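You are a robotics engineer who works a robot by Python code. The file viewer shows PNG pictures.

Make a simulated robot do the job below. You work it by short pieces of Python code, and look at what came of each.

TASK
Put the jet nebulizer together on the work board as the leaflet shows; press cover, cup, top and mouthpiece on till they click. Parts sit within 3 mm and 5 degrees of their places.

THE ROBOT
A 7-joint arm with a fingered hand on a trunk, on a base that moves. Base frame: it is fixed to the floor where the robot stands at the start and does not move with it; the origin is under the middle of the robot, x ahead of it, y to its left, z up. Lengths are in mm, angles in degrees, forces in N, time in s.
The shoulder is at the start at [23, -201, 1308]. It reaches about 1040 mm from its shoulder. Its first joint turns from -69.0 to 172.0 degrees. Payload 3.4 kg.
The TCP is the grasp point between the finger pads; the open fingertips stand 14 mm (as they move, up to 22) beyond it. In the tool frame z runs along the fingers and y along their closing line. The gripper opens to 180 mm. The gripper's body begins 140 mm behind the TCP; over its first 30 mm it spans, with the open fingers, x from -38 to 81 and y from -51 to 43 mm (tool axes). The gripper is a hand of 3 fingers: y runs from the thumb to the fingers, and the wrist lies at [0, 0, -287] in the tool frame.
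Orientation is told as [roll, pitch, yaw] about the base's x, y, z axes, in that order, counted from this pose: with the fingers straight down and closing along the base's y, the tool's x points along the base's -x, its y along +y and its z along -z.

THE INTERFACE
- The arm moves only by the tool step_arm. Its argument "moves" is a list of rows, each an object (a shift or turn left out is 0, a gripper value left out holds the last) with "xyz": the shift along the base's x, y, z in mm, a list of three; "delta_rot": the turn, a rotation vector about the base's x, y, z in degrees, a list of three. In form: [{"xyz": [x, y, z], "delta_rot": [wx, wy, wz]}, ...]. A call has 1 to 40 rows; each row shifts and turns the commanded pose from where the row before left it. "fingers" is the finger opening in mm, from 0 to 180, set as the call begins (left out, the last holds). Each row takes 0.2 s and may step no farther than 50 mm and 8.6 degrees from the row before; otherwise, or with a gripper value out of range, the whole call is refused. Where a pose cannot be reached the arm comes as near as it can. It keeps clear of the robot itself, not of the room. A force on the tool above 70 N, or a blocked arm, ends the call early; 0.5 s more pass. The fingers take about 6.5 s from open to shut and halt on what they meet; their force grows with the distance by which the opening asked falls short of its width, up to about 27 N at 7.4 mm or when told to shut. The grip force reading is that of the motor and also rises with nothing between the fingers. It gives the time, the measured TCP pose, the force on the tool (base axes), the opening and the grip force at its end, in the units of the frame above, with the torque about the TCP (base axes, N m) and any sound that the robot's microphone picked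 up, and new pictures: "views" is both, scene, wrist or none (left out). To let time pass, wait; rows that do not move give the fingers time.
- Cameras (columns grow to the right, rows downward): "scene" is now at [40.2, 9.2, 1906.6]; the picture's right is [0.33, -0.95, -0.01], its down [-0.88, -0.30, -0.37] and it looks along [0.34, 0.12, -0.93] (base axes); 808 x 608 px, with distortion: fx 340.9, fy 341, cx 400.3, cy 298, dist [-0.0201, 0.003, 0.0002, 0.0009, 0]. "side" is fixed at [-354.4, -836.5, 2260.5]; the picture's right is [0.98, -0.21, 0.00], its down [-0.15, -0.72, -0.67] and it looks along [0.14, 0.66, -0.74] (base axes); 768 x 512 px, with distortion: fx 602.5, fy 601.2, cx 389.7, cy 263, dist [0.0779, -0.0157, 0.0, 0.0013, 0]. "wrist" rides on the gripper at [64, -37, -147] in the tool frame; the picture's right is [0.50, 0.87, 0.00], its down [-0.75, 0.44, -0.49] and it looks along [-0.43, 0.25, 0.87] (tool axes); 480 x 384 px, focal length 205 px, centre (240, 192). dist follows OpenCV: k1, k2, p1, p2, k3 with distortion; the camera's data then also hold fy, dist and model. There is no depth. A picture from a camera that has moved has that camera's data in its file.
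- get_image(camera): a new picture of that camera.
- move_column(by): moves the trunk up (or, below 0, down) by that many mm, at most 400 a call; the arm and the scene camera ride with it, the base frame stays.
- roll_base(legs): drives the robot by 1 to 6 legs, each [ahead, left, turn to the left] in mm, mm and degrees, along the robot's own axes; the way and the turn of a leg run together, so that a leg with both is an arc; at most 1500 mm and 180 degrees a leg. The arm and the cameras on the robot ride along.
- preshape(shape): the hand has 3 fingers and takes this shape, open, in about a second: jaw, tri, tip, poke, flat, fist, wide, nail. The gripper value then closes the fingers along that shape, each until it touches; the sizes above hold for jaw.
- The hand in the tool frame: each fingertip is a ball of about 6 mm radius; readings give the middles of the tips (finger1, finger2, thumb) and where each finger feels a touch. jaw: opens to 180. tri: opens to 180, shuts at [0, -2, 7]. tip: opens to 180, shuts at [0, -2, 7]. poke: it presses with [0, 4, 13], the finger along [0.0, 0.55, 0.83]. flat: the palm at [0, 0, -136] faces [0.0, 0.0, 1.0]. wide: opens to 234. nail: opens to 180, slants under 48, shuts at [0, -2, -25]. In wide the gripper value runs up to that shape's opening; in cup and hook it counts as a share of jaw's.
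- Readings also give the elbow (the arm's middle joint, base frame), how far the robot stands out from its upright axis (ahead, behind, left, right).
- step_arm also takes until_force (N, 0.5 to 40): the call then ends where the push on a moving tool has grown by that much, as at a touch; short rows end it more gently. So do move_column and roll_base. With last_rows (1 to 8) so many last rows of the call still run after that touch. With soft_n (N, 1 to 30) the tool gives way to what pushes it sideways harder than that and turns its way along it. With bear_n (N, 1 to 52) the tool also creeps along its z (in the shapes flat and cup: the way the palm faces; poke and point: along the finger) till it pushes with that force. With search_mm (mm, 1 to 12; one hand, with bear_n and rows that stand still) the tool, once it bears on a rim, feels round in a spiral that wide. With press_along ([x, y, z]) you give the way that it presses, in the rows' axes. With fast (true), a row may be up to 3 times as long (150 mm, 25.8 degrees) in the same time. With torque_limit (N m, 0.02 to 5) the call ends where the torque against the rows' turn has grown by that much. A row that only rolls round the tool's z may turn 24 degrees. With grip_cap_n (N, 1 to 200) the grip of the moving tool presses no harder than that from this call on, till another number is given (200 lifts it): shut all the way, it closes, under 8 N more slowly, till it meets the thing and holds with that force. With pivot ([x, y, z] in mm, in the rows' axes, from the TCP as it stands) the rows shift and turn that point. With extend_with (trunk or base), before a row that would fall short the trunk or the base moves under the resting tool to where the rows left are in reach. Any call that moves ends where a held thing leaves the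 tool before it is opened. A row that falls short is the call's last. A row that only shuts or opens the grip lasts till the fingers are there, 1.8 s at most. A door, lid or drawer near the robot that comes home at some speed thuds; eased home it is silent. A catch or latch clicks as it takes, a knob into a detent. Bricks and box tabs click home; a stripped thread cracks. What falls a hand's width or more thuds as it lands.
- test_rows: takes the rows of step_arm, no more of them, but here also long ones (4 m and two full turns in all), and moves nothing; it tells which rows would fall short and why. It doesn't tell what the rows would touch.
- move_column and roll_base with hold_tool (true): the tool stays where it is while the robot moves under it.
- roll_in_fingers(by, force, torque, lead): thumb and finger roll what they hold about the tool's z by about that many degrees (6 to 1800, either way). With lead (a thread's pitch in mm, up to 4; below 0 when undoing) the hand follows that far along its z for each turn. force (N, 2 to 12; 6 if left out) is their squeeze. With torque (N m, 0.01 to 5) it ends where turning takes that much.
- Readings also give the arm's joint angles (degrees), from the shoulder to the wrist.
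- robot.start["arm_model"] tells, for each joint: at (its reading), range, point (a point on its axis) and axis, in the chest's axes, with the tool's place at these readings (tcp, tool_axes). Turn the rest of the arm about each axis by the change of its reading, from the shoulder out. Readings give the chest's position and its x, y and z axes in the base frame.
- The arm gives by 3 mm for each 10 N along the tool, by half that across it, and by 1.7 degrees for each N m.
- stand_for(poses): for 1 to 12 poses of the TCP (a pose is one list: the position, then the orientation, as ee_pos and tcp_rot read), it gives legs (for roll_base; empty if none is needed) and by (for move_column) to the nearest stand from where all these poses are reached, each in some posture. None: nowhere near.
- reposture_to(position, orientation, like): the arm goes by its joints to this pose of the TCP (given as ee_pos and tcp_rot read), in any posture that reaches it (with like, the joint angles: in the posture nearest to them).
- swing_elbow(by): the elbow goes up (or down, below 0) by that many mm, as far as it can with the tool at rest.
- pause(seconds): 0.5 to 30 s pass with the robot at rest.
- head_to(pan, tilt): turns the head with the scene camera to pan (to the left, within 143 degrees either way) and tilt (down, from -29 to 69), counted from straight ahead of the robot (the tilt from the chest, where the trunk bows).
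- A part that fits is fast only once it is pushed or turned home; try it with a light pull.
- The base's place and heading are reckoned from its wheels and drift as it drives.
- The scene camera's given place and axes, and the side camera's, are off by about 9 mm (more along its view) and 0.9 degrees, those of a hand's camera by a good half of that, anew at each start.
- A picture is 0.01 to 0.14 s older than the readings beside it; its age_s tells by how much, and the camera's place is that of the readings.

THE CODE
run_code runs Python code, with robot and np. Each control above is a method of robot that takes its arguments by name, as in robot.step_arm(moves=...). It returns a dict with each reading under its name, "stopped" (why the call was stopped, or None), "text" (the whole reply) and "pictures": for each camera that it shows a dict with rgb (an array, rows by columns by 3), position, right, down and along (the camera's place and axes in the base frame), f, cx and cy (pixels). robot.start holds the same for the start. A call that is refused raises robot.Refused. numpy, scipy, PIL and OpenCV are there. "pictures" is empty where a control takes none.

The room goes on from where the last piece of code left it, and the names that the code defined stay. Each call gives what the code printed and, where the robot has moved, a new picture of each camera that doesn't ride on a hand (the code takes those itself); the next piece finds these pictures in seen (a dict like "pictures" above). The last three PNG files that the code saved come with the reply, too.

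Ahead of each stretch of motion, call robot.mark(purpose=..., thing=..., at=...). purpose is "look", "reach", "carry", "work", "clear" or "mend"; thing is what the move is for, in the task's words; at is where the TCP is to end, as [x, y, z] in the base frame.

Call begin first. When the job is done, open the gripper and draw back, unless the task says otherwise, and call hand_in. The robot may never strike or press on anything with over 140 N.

Request:
begin()

```text
The code runs in /workdir/runs/start0.
time_s: 0.0
ee_pos: [353.7, -346.5, 1146.4]
tcp_rot: [0.0, 0.1, -0.1]
ft_force: [-0.1, 0.6, 0.6]
torque: [-0.02, -0.02, -0.01]
finger_gap: 179.9
finger_force: 0.1
shape: jaw
fingertips: [[83.7, 48.3, 6.2], [-83.2, 47.2, 7.0], [-0.2, -95.8, 6.6]]
joint angles: [-6.1, 110.4, 14.9, 118.8, -68.8, 86.9, 122.0]
elbow: [69.5, -556.5, 1447.2]
trunk travel left (down, up): [-414.0, 128.0]
robot x, y, heading: [-2.1, 0.8, -0.1]
stands out: [447.0, 256.0, 235.0, 650.0]
chest position: [5.7, -7.3, 1308.6]
chest axes: [[0.9999, 0.0001, -0.0126], [0.0, 1.0, 0.0056], [0.0126, -0.0056, 0.9999]]
head pan, tilt: [19.1, 68.6]
at 0 s; pictures: scene, side
```

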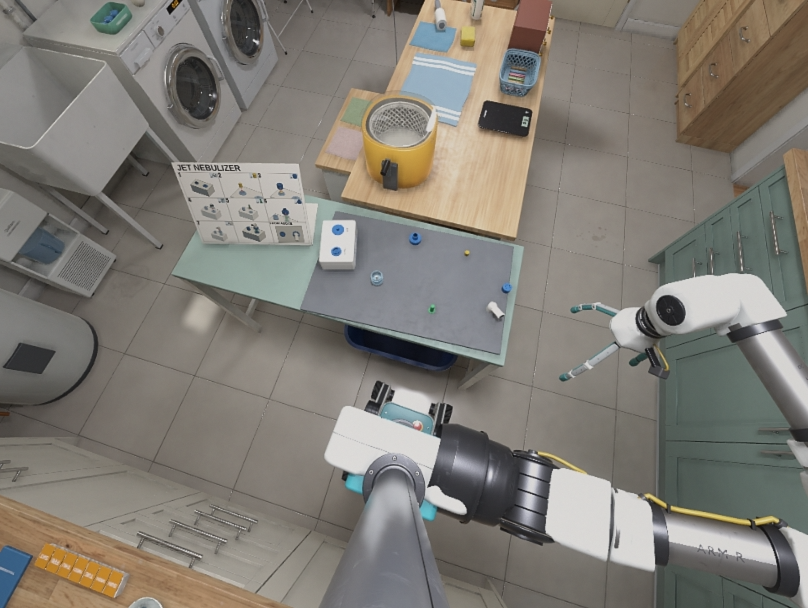

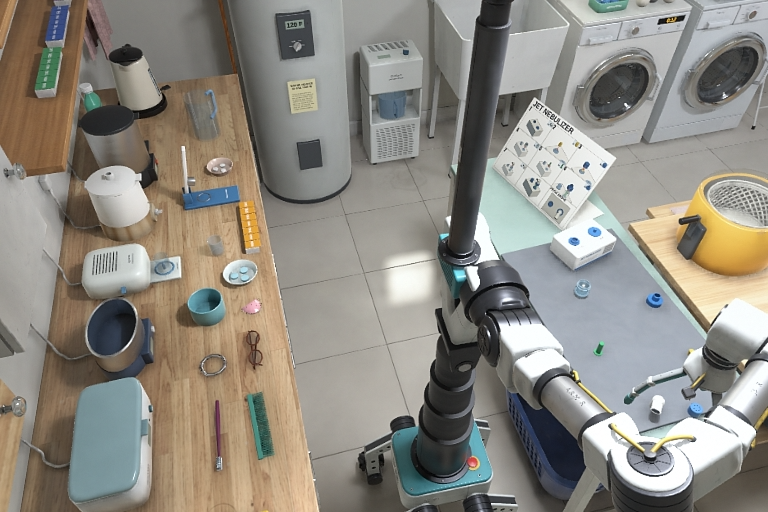

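```python
from PIL import Image
import cv2, json
print(robot.start.keys())
for k,v in robot.start.items():
    if k not in('pictures',): print(k, v)
P=robot.start['pictures']
for k,v in P.items(): print(k,{a:(b if a!='rgb' else b.shape) for a,b in v.items()})
def crop(p,box,s,name):
    im=Image.fromarray(p['rgb'] if isinstance(p,dict) else p).crop(box)
    im=im.resize((int(im.width*s),int(im.height*s)),Image.LANCZOS); im.save(name)
crop(P['scene'],(160,150,330,260),7,'a.png')
crop(P['side'],(480,85,630,240),6,'b.png')
crop(P['scene'],(295,195,535,375),5,'c.png')
```

```text
dict_keys(['stopped', 'text', 'time_s', 'ee_pos', 'tcp_rot', 'ft_force', 'torque', 'finger_gap', 'finger_force', 'shape', 'fingertips', 'joint angles', 'elbow', 'trunk travel left (down, up)', 'robot x, y, heading', 'stands out', 'chest position', 'chest axes', 'head pan, tilt', 'pictures', 'arm_model'])
stopped None
text time_s: 0.0
ee_pos: [353.7, -346.5, 1146.4]
tcp_rot: [0.0, 0.1, -0.1]
ft_force: [-0.1, 0.6, 0.6]
torque: [-0.02, -0.02, -0.01]
finger_gap: 179.9
finger_force: 0.1
shape: jaw
fingertips: [[83.7, 48.3, 6.2], [-83.2, 47.2, 7.0], [-0.2, -95.8, 6.6]]
joint angles: [-6.1, 110.4, 14.9, 118.8, -68.8, 86.9, 122.0]
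elbow: [69.5, -556.5, 1447.2]
trunk travel left (down, up): [-414.0, 128.0]
robot x, y, heading: [-2.1, 0.8, -0.1]
stands out: [447.0, 256.0, 235.0, 650.0]
chest position: [5.7, -7.3, 1308.6]
chest axes: [[0.9999, 0.0001, -0.0126], [0.0, 1.0, 0.0056], [0.0126, -0.0056, 0.9999]]
head pan, tilt: [19.1, 68.6]
time_s 0.0
ee_pos [353.7, -346.5, 1146.4]
tcp_rot [0.0, 0.1, -0.1]
ft_force [-0.1, 0.6, 0.6]
torque [-0.02, -0.02, -0.01]
finger_gap 179.9
finger_force 0.1
shape jaw
fingertips [[83.7, 48.3, 6.2], [-83.2, 47.2, 7.0], [-0.2, -95.8, 6.6]]
joint angles [-6.1, 110.4, 14.9, 118.8, -68.8, 86.9, 122.0]
elbow [69.5, -556.5, 1447.2]
trunk travel left (down, up) [-414.0, 128.0]
robot x, y, heading [-2.1, 0.8, -0.1]
stands out [447.0, 256.0, 235.0, 650.0]
chest position [5.7, -7.3, 1308.6]
chest axes [[0.9999, 0.0001, -0.0126], [0.0, 1.0, 0.0056], [0.0126, -0.0056, 0.9999]]
head pan, tilt [19.1, 68.6]
arm_model {'at': [-6.1, 110.43, 14.89, 118.78, -68.8, 86.87, 122.02], 'range': [[-66.0, 170.0], [-23.0, 147.0], [-147.0, 147.0], [2.0, 144.0], [-164.0, 164.0], [-115.0, 115.0], [-172.0, 172.0]], 'point': [[18.0, -118.7, 1.2], [18.0, -193.6, 1.7], [22.2, -301.6, 42.3], [63.7, -550.6, 141.7], [176.2, -515.3, 148.2], [345.6, -331.2, 135.4], [346.3, -331.7, 80.4]], 'axis': [[-0.0001, -1.0, 0.0056], [-0.9945, 0.0007, 0.1048], [0.0365, -0.9351, 0.3525], [-0.1607, 0.3426, 0.9256], [0.8469, 0.5295, -0.049], [-0.5307, 0.8474, -0.0151], [0.0128, -0.0097, -0.9999]], 'slides': [False, False, False, False, False, False, False], 'tcp': [349.3, -334.0, -151.8], 'tool_axes': [[-0.9999, -0.0008, -0.0128], [-0.0007, 1.0, -0.0098], [0.0128, -0.0097, -0.9999]]}
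scene {'position': array([  40.2,    9.2, 1906.6]), 'right': array([ 0.3264, -0.9452, -0.0058]), 'down': array([-0.8805, -0.3019, -0.3654]), 'along': array([ 0.3436,  0.1244, -0.9308]), 'f': 340.9, 'cx': 400.3, 'cy': 298.0, 'fy': 341.0, 'dist': array([-0.0201,  0.003 ,  0.0002,  0.0009,  0.    ]), 'model': 'radial', 'age_s': 0.025, 'rgb': (608, 808, 3)}
wrist {'position': array([ 290.5, -383.9, 1294.4]), 'right': array([-4.994e-01,  8.664e-01,  8.000e-04]), 'down': array([0.7539, 0.4341, 0.4931]), 'along': array([ 0.4269,  0.2468, -0.8699]), 'f': 205.2, 'cx': 240.0, 'cy': 192.0, 'age_s': 0.034, 'rgb': (384, 480, 3)}
side {'position': array([-354.4, -836.5, 2260.5]), 'right': array([ 0.9783, -0.2071,  0.    ]), 'down': array([-0.1528, -0.722 , -0.6748]), 'along': array([ 0.1397,  0.6602, -0.738 ]), 'f': 602.5, 'cx': 389.7, 'cy': 263.0, 'fy': 601.2, 'dist': array([ 0.0779, -0.0157,  0.    ,  0.0013,  0.    ]), 'model': 'radial', 'age_s': 0.044, 'rgb': (512, 768, 3)}
at 0 s; pictures: a.png, b.png, c.png
```

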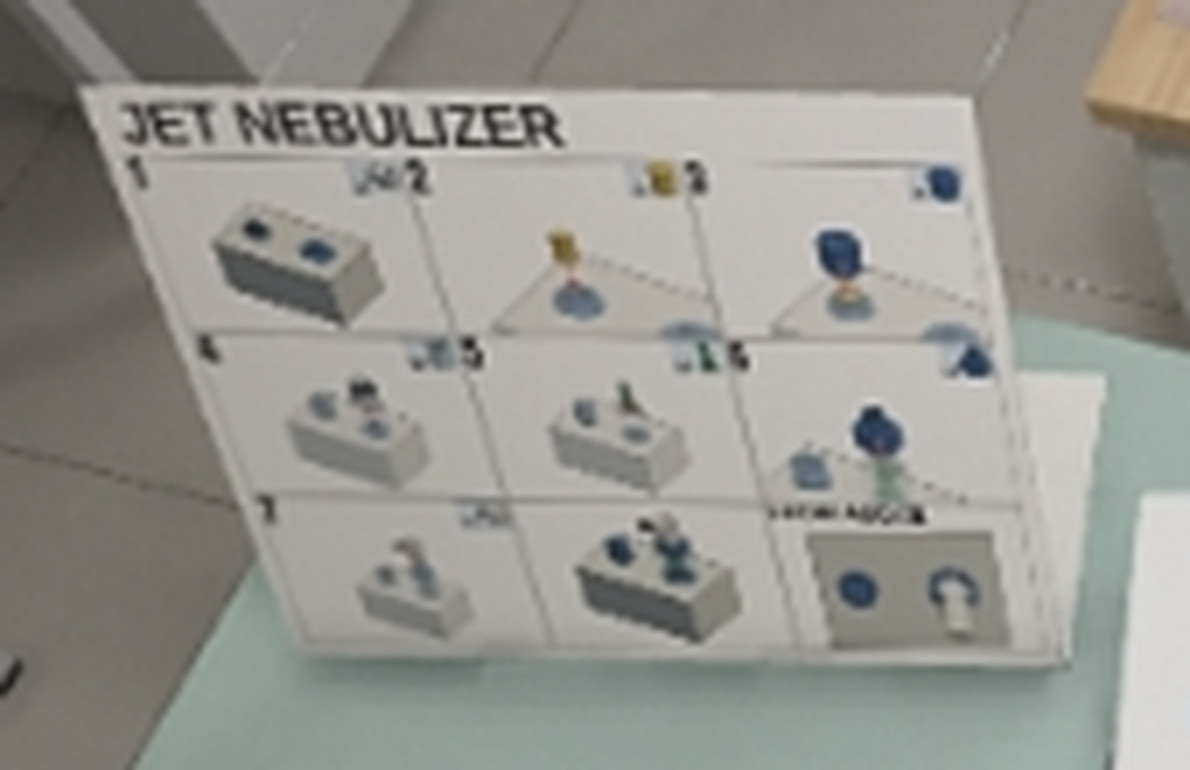

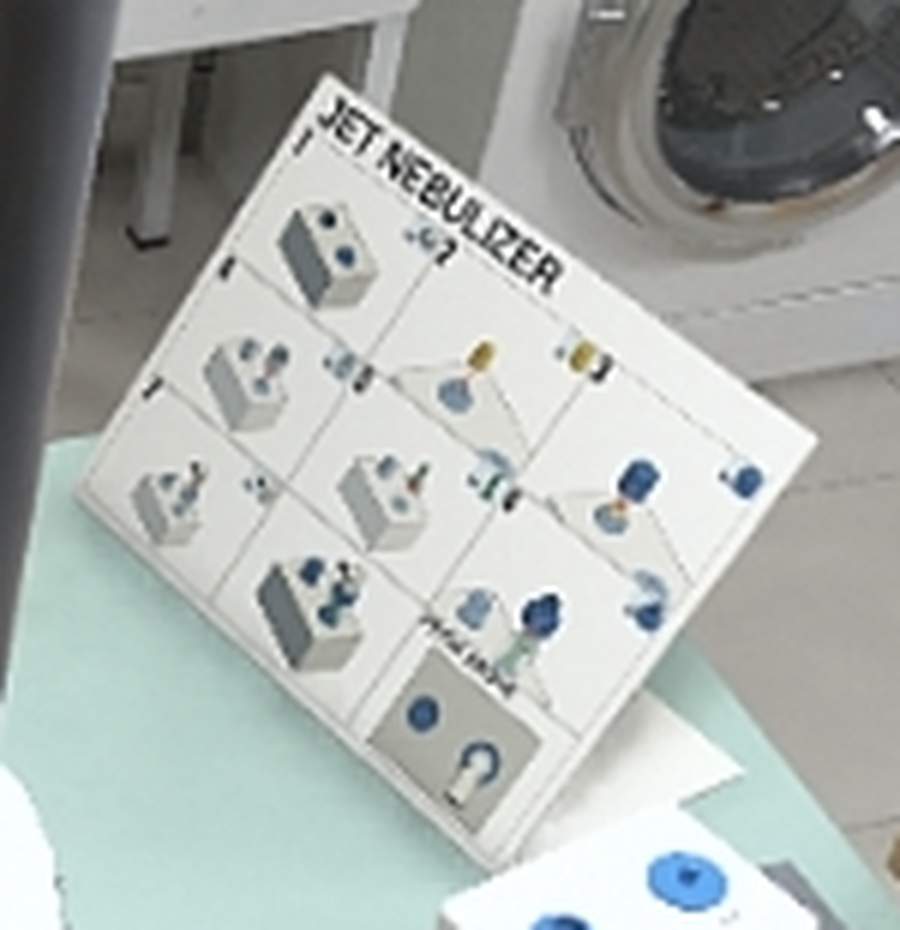

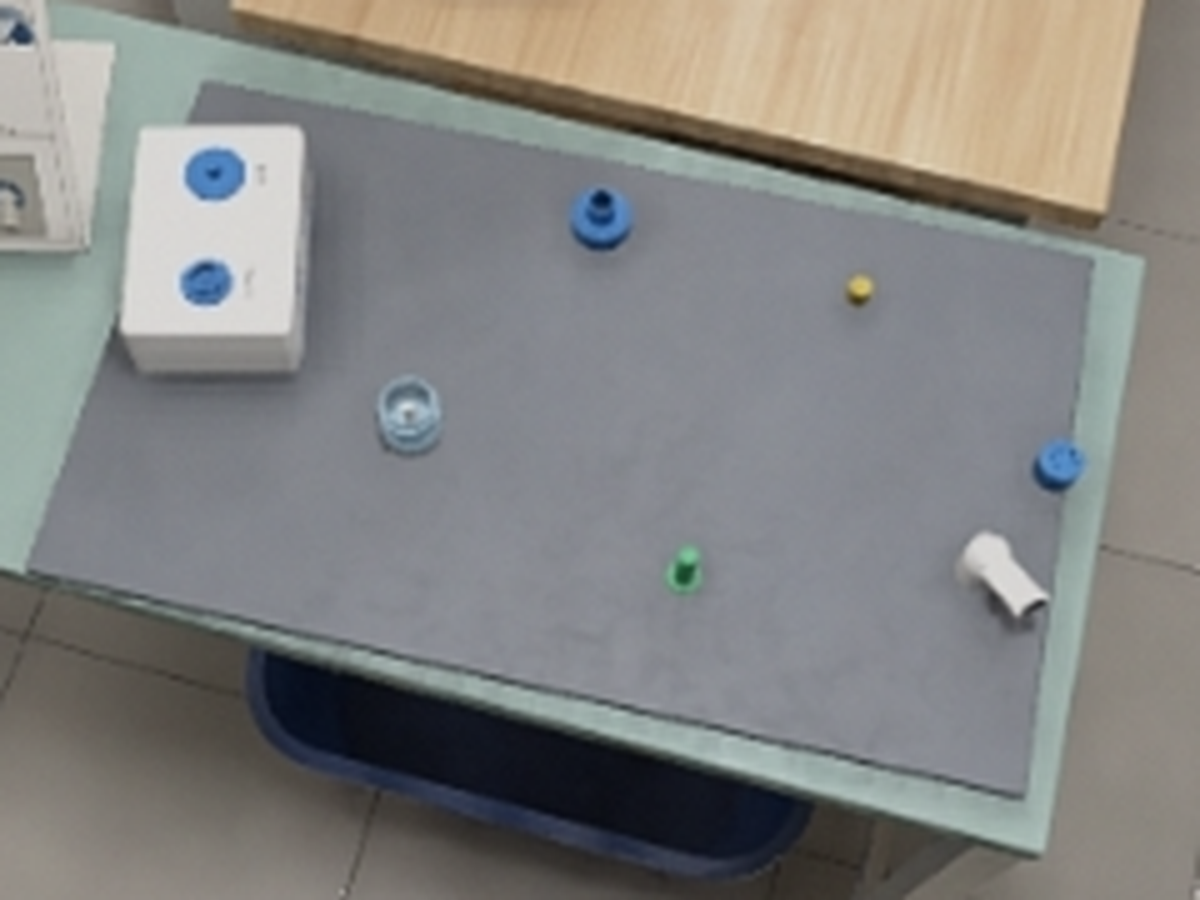

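```python
def grab(cam,n=6):
    acc=[]
    for i in range(n):
        r=robot.get_image(camera=cam); p=r['pictures'][cam]; acc.append(p['rgb'].astype(float))
    q=dict(p); q['rgb']=np.clip(np.mean(acc,0)+.5,0,255).astype(np.uint8); q['rgbf']=np.mean(acc,0); return q
def K(p): return np.array([[p['f'],0,p['cx']],[0,p.get('fy',p['f']),p['cy']],[0,0,1.]])
def Rc(p):
    M=np.array([p['right'],p['down'],p['along']],float); u,s,vt=np.linalg.svd(M); return u@vt
def ray(p,uv):
    d=p.get('dist',None); d=np.zeros(5) if d is None else np.array(d,float)
    x=cv2.undistortPoints(np.array([[uv]],float),K(p),d)[0,0]
    v=Rc(p).T@np.array([x[0],x[1],1]); return np.array(p['position'],float),v/np.linalg.norm(v)
def proj(p,X):
    X=np.atleast_2d(np.array(X,float)); d=p.get('dist',None); d=np.zeros(5) if d is None else np.array(d,float)
    Y=(X-p['position'])@Rc(p).T
    return cv2.projectPoints(Y,np.zeros(3),np.zeros(3),K(p),d)[0][:,0]
def onz(p,uv,z):
    o,v=ray(p,uv); return o+v*(z-o[2])/v[2]
def tri(obs):
    A=np.zeros((3,3));b=np.zeros(3);rs=[]
    for p,uv in obs:
        o,v=ray(p,uv);M=np.eye(3)-np.outer(v,v);A+=M;b+=M@o;rs.append((o,M))
    X=np.linalg.solve(A,b);return X,[round(float(np.linalg.norm(M@(X-o))),1) for o,M in rs]
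np.set_printoptions(precision=1,suppress=True)
S0=grab('scene');D0=grab('side');W0=grab('wrist')
crop(D0,(530,205,730,435),5,'a.png')
crop(W0,(0,0,480,384),2.5,'b.png')
crop(S0,(160,150,330,260),7,'c.png')
```

```text
at 0 s; pictures: a.png, b.png, c.png
```

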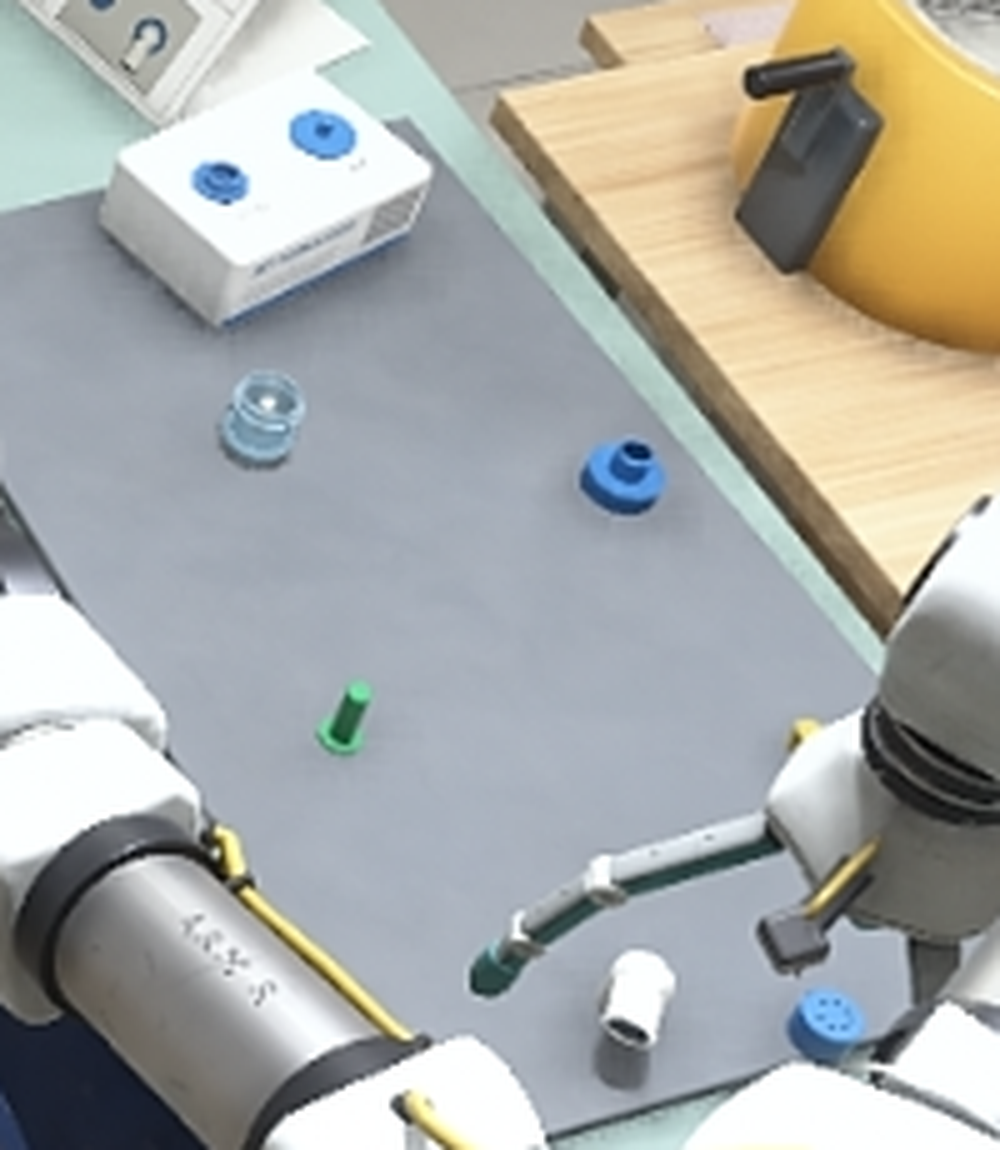

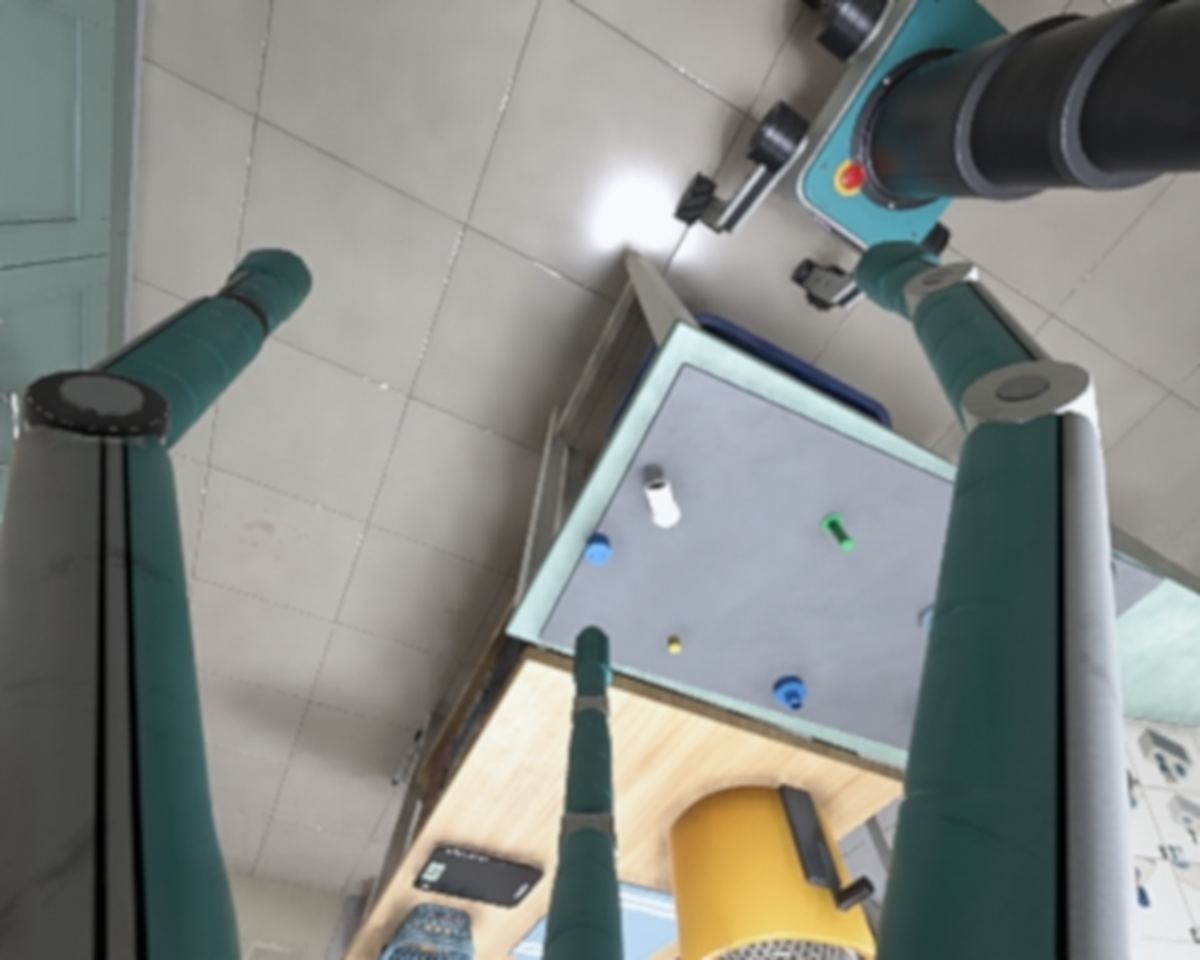

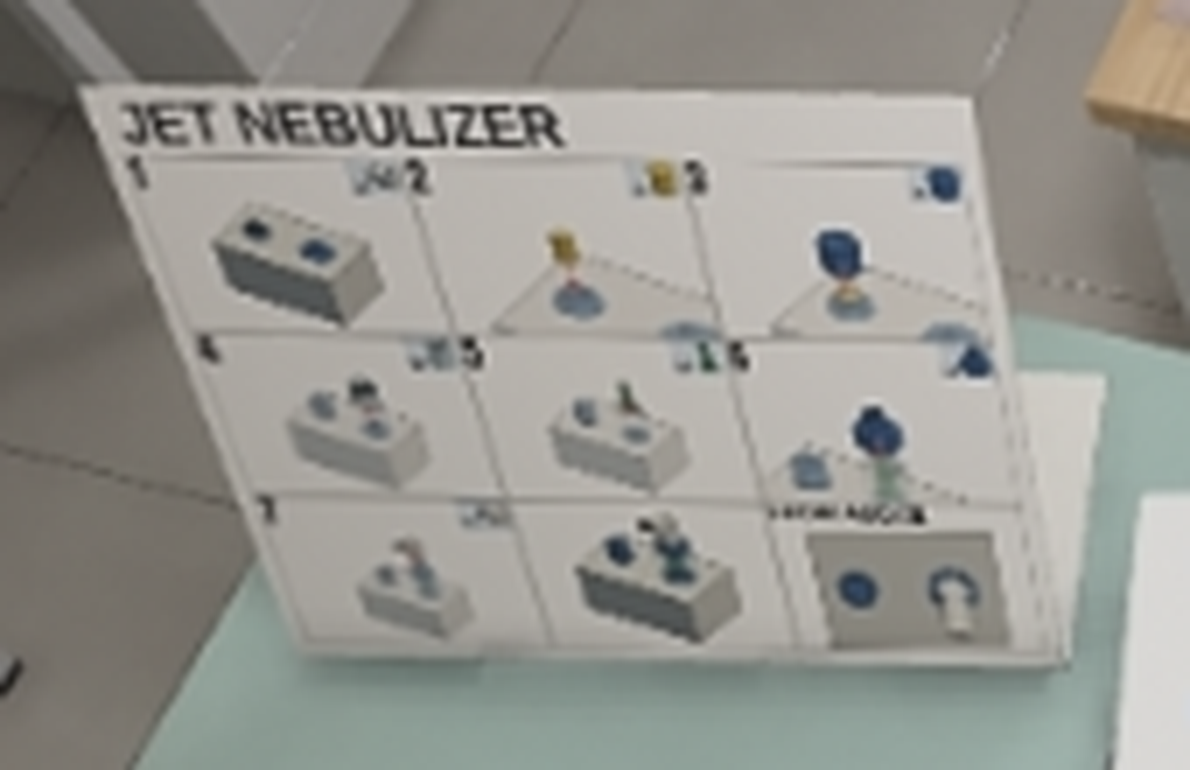

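```python
def s(u,v): return (295+u/5-.5,195+v/5-.5)
def d(u,v): return (530+u/5-.5,205+v/5-.5)
def w(u,v): return (u/2.5-.5,v/2.5-.5)
pts={
'green top':[(S0,s(689,554)),(D0,d(358,690)),(W0,w(848,545))],
'green base':[(S0,s(684,577)),(D0,d(342,735)),(W0,w(832,524))],
'top top':[(S0,s(601,198)),(D0,d(636,452)),(W0,w(795,703))],
'cover top':[(S0,s(1063,459)),(D0,d(831,1015)),(W0,w(598,552))],
'filter top':[(S0,s(861,286)),(D0,d(806,728)),(W0,w(674,647))],
'cup':[(S0,s(409,412)),(D0,d(268,403))],
'cup rim':[(S0,s(409,403)),(D0,d(268,398))],
'outlet':[(S0,s(213,171)),(D0,d(324,128))],
'filt seat':[(S0,s(206,279)),(D0,d(223,176))],
'box c1':[(S0,s(120,334)),(D0,d(117,155))],
'box c2':[(S0,s(293,334)),(D0,d(236,266))],
'box c3':[(S0,s(304,125)),(D0,d(433,168))],
'box c4':[(S0,s(139,127)),(D0,d(312,70))],
'box b2':[(S0,s(298,373)),(D0,d(220,326))],
'mat far left':[(S0,s(203,82)),(D0,d(408,117))],
'mat far right':[(S0,s(1094,260)),(W0,w(539,637))],
'mat near right':[(S0,s(1025,797)),(W0,w(685,364))],
'mouth end':[(S0,s(1034,607)),(D0,d(627,1032)),(W0,w(655,484))],
'mouth top':[(S0,s(989,551)),(D0,d(641,972)),(W0,w(666,516))],
}
for k,o in pts.items(): print(k,*tri(o), tri(o[:2])[0])
def a(u,v): return (160+u/7-.5,150+v/7-.5)
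def b(u,v): return (480+u/6-.5,85+v/6-.5)
LC=[]
for o in [[(S0,a(80,88)),(D0,b(328,72))],[(S0,a(972,97)),(D0,b(818,437))],[(S0,a(1062,665)),(D0,b(490,870))],[(S0,a(305,657)),(D0,b(76,490))]]:
    print(tri(o)); LC.append(tri(o)[0])
```

```text
green top [457.1  41.7 805.9] [1.8, 7.4, 6.2] [463.7  44.  787.8]
green base [458.   41.3 760.4] [2.6, 7.7, 6.8] [464.2  43.2 742. ]
top top [714.2 187.3 792.1] [4.2, 11.4, 8.0] [732.7 197.2 759. ]
cover top [ 628.9 -190.5  773.4] [1.9, 5.4, 7.1] [ 628.1 -190.5  767.7]
filter top [717.6 -17.  775. ] [2.4, 8.2, 8.8] [722.5 -14.8 759.6]
cup [510.3 269.9 775.3] [2.5, 2.5] [510.3 269.9 775.3]
cup rim [514.  272.7 776.6] [0.0, 0.0] [514.  272.7 776.6]
outlet [641.3 478.8 795.4] [0.4, 0.4] [641.3 478.8 795.4]
filt seat [551.  444.3 801.6] [1.3, 1.3] [551.  444.3 801.6]
box c1 [496.5 492.  786.5] [3.1, 3.1] [496.5 492.  786.5]
box c2 [529.3 367.7 798. ] [0.3, 0.3] [529.3 367.7 798. ]
box c3 [699.7 429.  794.1] [2.4, 2.4] [699.7 429.  794.1]
box c4 [678.5 564.1 763.7] [1.6, 1.6] [678.5 564.1 763.7]
box b2 [531.5 371.6 733.3] [3.1, 3.1] [531.5 371.6 733.3]
mat far left [770.  561.3 701.3] [0.3, 0.3] [770.  561.3 701.3]
mat far right [ 809.  -181.3  764.7] [6.6, 6.6] [ 809.  -181.3  764.7]
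mat near right [ 384.7 -224.2  750. ] [1.7, 1.7] [ 384.7 -224.2  750. ]
mouth end [ 502.4 -190.7  796.3] [2.3, 3.0, 5.2] [ 500.2 -191.3  794.8]
mouth top [ 535.7 -153.4  786.5] [1.4, 5.1, 6.4] [ 534.7 -154.1  781.7]
(array([ 669.1, 1175.5,  885.6]), [4.6, 4.6])
(array([751.9, 644.1, 964.3]), [2.8, 2.8])
(array([586.6, 586.6, 706.6]), [0.5, 0.5])
(array([ 465. , 1027.1,  680.9]), [9.3, 9.3])
at 0 s; pictures: none, as the robot has not moved
```

```python
for n,uv,z in [('tab NR',(503,365),745),('tab NL',(172,274),745),('tab FR',(523,246),745),('leg NR foot',(462,387),0),('leg NL foot',(258,330),0),('basket near L',(346,337),250),('basket near R',(440,370),250),('basket near L',(346,337),350),('basket near R',(440,370),350),('wheel L',(381,382),60),('wheel R',(443,403),60),('cab foot',(110,441),0),('cab foot',(330,520),0),('counter',(0,500),900),('counter',(280,604),900)]:
    print(n,onz(S0,uv,z))
poses=[[717,-17,770,0,0,0],[628,-190,770,0,0,0],[545,435,830,0,0,0],[632,468,830,0,0,0],[632,468,990,0,0,80],[457,42,790,0,0,0],[714,187,770,0,0,0],[535,-153,780,0,0,18],[510,268,780,0,0,0]]
print(robot.stand_for(poses=poses)['text'])
crop(S0,(300,300,560,540),4,'a.png')
crop(D0,(340,360,660,512),4,'b.png')
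```

```text
tab NR [ 351.  -245.5  745. ]
tab NL [ 279.2 1022.2  745. ]
tab FR [ 829.6 -216.4  745. ]
leg NR foot [ 360.5 -224.2    0. ]
leg NL foot [285.3 984.2   0. ]
basket near L [365.4 419.3 250. ]
basket near R [361.4 -72.1 250. ]
basket near L [345.8 394.6 350. ]
basket near R [342.  -67.2 350. ]
wheel L [235.5 196.6  60. ]
wheel R [ 239.9 -145.1   60. ]
cab foot [-515.6 1446.9    0. ]
cab foot [-453.4  210.     0. ]
counter [-476.3  961.5  900. ]
counter [-420.3  159.9  900. ]
legs: [[75.0, 375.0, 0.0]]
by: -200.0
at 0 s; pictures: scene, side, a.png, b.png
```

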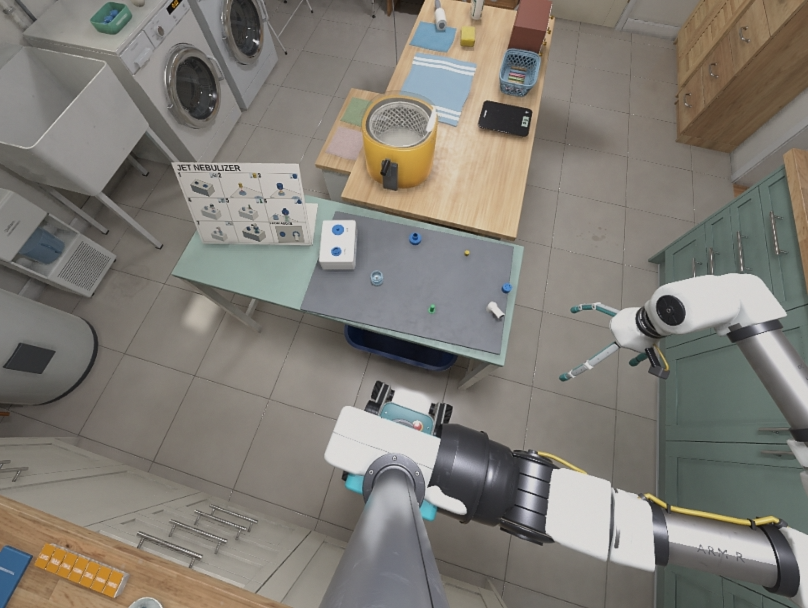

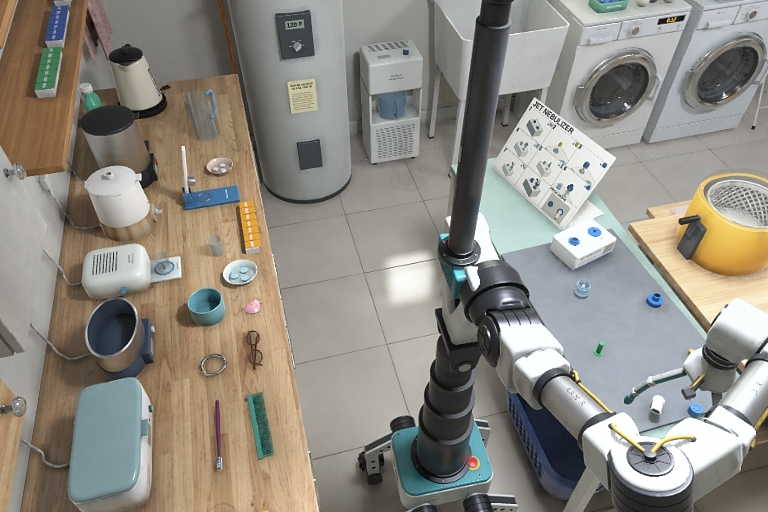

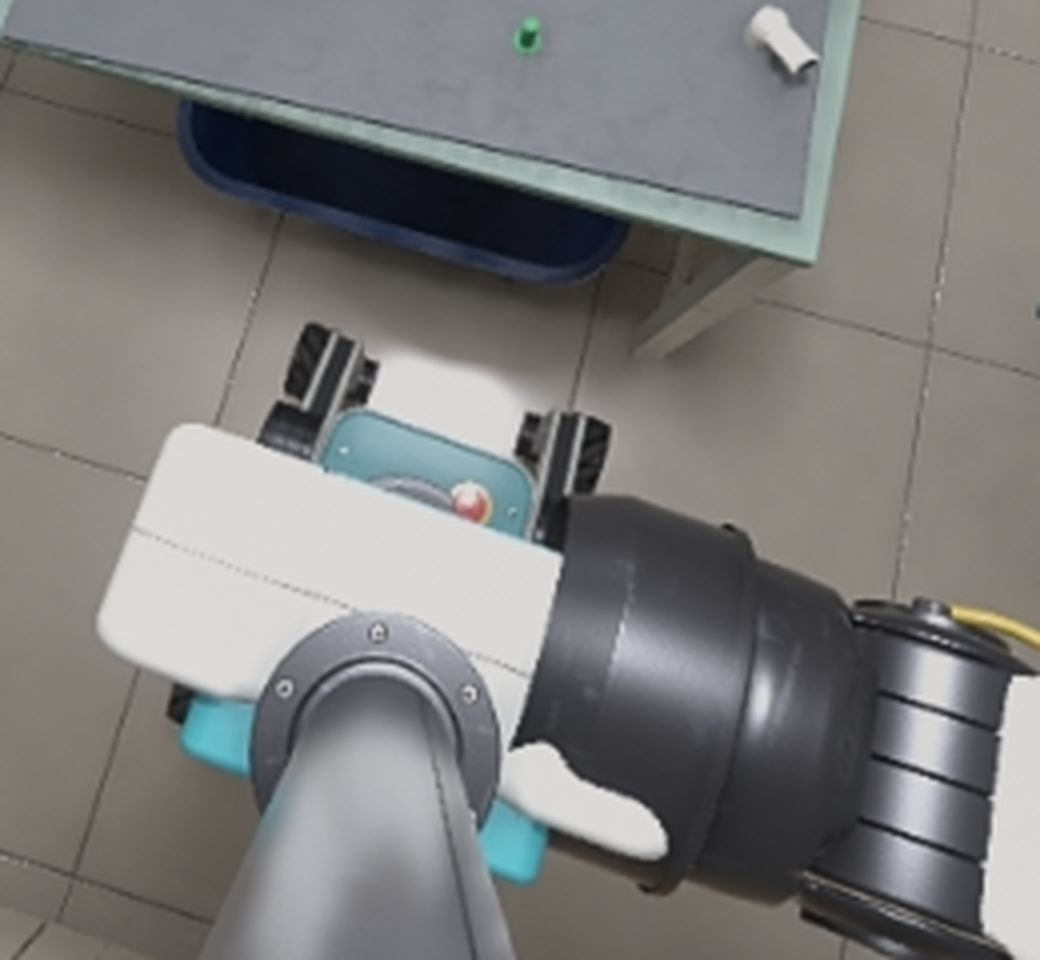

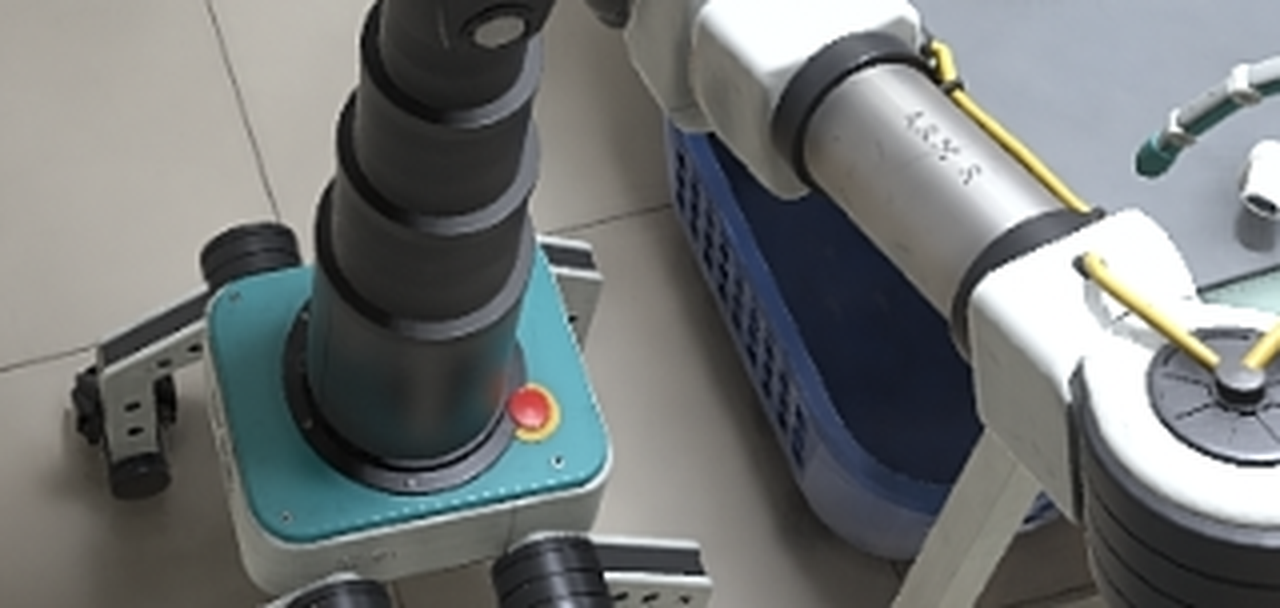

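```python
robot.mark(purpose="reach",thing="filter",at=[404,28,946])
r=robot.roll_base(legs=[[50,375,0]]); print(r['text'])
S1=grab('scene');W1=grab('wrist');R1=r
if not r['stopped']:
    r=robot.move_column(by=-200); print(r['text'])
    S2=grab('scene');W2=grab('wrist');D2=grab('side');R2=r
    crop(W2,(0,0,480,384),2.5,'b.png')
```

```text
time_s: 2.6
ee_pos: [403.3, 12.0, 1144.5]
tcp_rot: [0.4, 0.1, -0.1]
ft_force: [0.3, -0.7, -1.0]
torque: [-0.03, -0.01, 0.01]
finger_gap: 179.9
finger_force: 0.1
shape: jaw
fingertips: [[83.7, 48.3, 6.2], [-83.2, 47.2, 7.0], [-0.2, -95.8, 6.6]]
joint angles: [-5.5, 109.5, 14.4, 118.4, -69.2, 87.4, 121.4]
elbow: [116.6, -198.0, 1439.3]
trunk travel left (down, up): [-414.0, 128.0]
robot x, y, heading: [50.0, 364.7, 0.0]
stands out: [447.0, 269.0, 256.0, 652.0]
chest position: [53.8, 355.6, 1307.4]
chest axes: [[0.9999, 0.0004, -0.0126], [-0.0003, 1.0, 0.0061], [0.0126, -0.0061, 0.9999]]
head pan, tilt: [19.1, 68.6]
time_s: 5.8
ee_pos: [402.6, 15.4, 947.5]
tcp_rot: [0.1, 0.2, 0.1]
ft_force: [0.0, -0.1, 0.1]
torque: [0.01, 0.01, 0.0]
finger_gap: 179.9
finger_force: 0.1
shape: jaw
fingertips: [[83.7, 48.3, 6.2], [-83.2, 47.2, 7.0], [-0.2, -95.8, 6.6]]
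joint angles: [23.5, 118.1, -7.5, 126.1, -63.5, 80.3, 118.4]
elbow: [107.9, -180.3, 1283.9]
trunk travel left (down, up): [-214.0, 328.0]
robot x, y, heading: [50.0, 364.7, 0.0]
stands out: [446.0, 269.0, 256.0, 634.0]
chest position: [103.0, 356.4, 1106.9]
chest axes: [[0.9847, 0.0013, -0.174], [-0.0003, 1.0, 0.0055], [0.174, -0.0054, 0.9847]]
head pan, tilt: [19.1, 68.6]
at 6 s; pictures: scene, side, b.png
```

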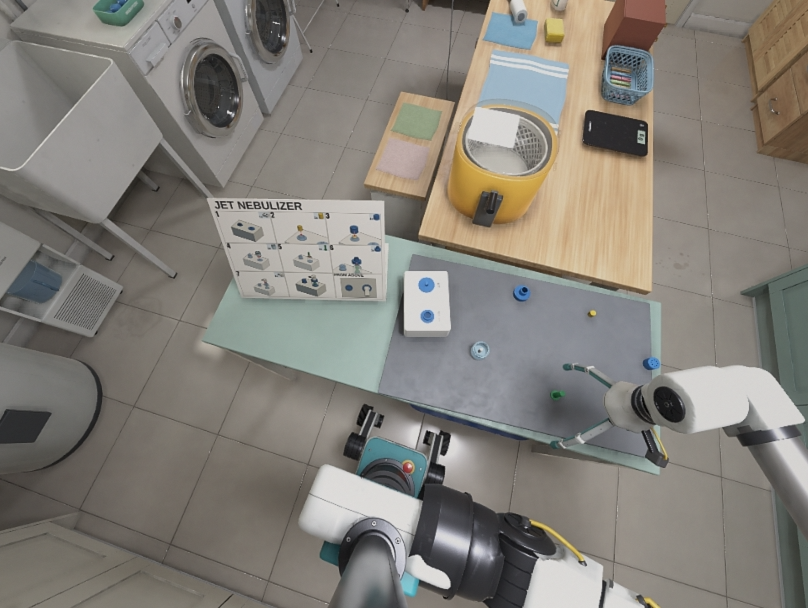

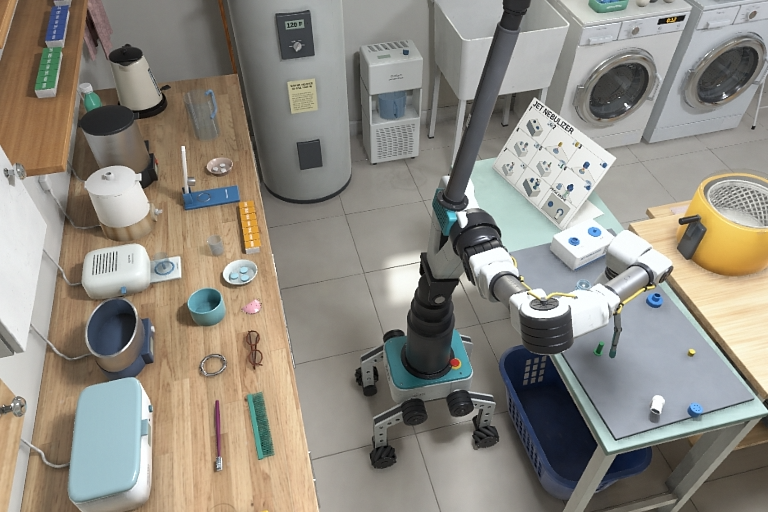

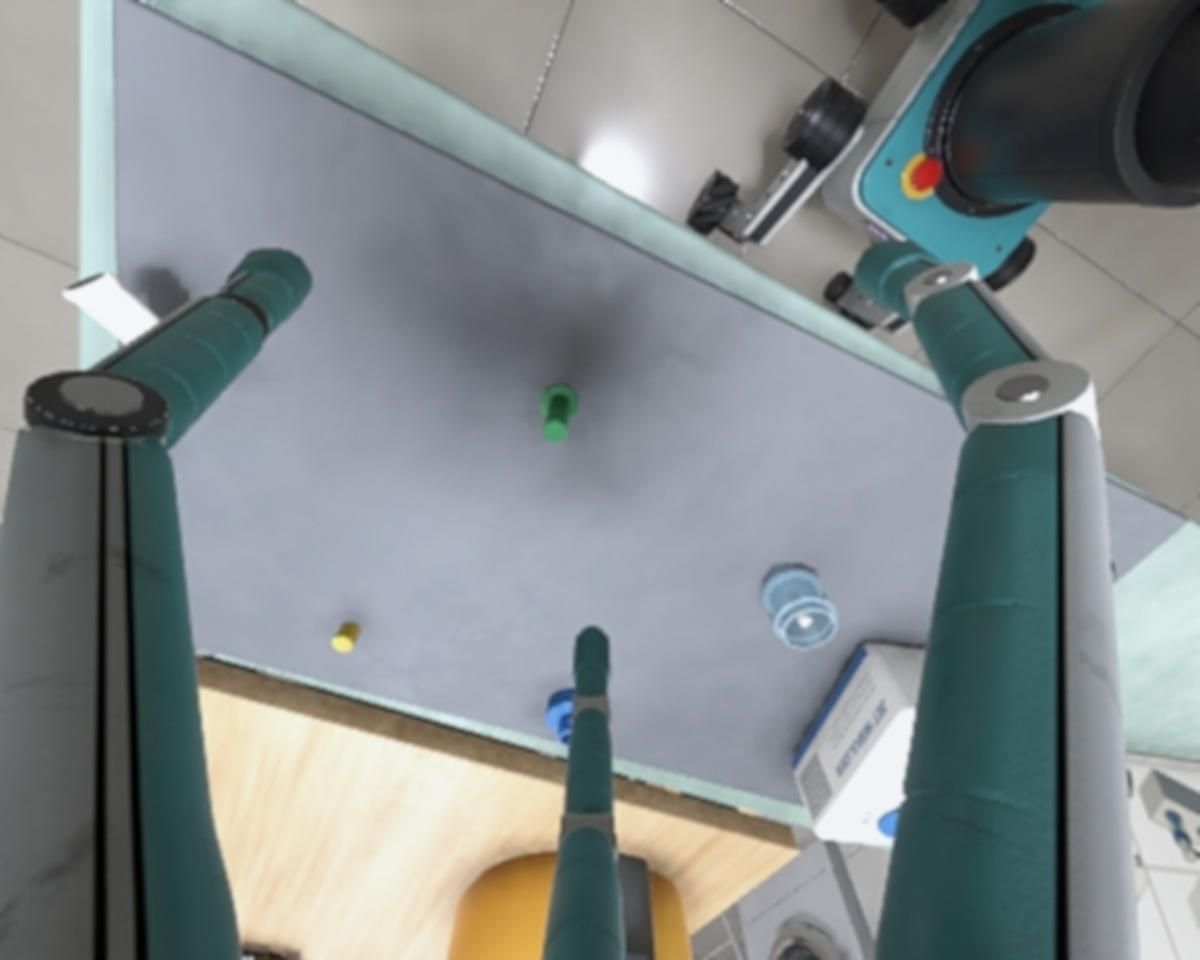

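```python
src=np.float32([[206.5,198],[384.5,201],[385.5,301],[241,298.5]]); dst=np.float32([[0,0],[1400,0],[1400,1000],[0,1000]])
H=cv2.getPerspectiveTransform(src,dst)
im=cv2.warpPerspective(S2['rgb'],H,(1400,1000),flags=cv2.INTER_LANCZOS4); Image.fromarray(im).save('a.png')
crop(S2,(390,250,550,380),8,'b.png')
crop(W1,(0,0,480,384),2.5,'c.png')
print({k:v for k,v in S2.items() if not k.startswith('rgb')})
```

```text
{'position': array([ 232.9,  373.5, 1701.7]), 'right': array([ 0.3, -0.9, -0. ]), 'down': array([-0.9, -0.3, -0.4]), 'along': array([ 0.3,  0.1, -0.9]), 'f': 340.9, 'cx': 400.3, 'cy': 298.0, 'fy': 341.0, 'dist': array([-0.,  0.,  0.,  0.,  0.]), 'model': 'radial', 'age_s': 0.051}
at 6 s; pictures: a.png, b.png, c.png
```

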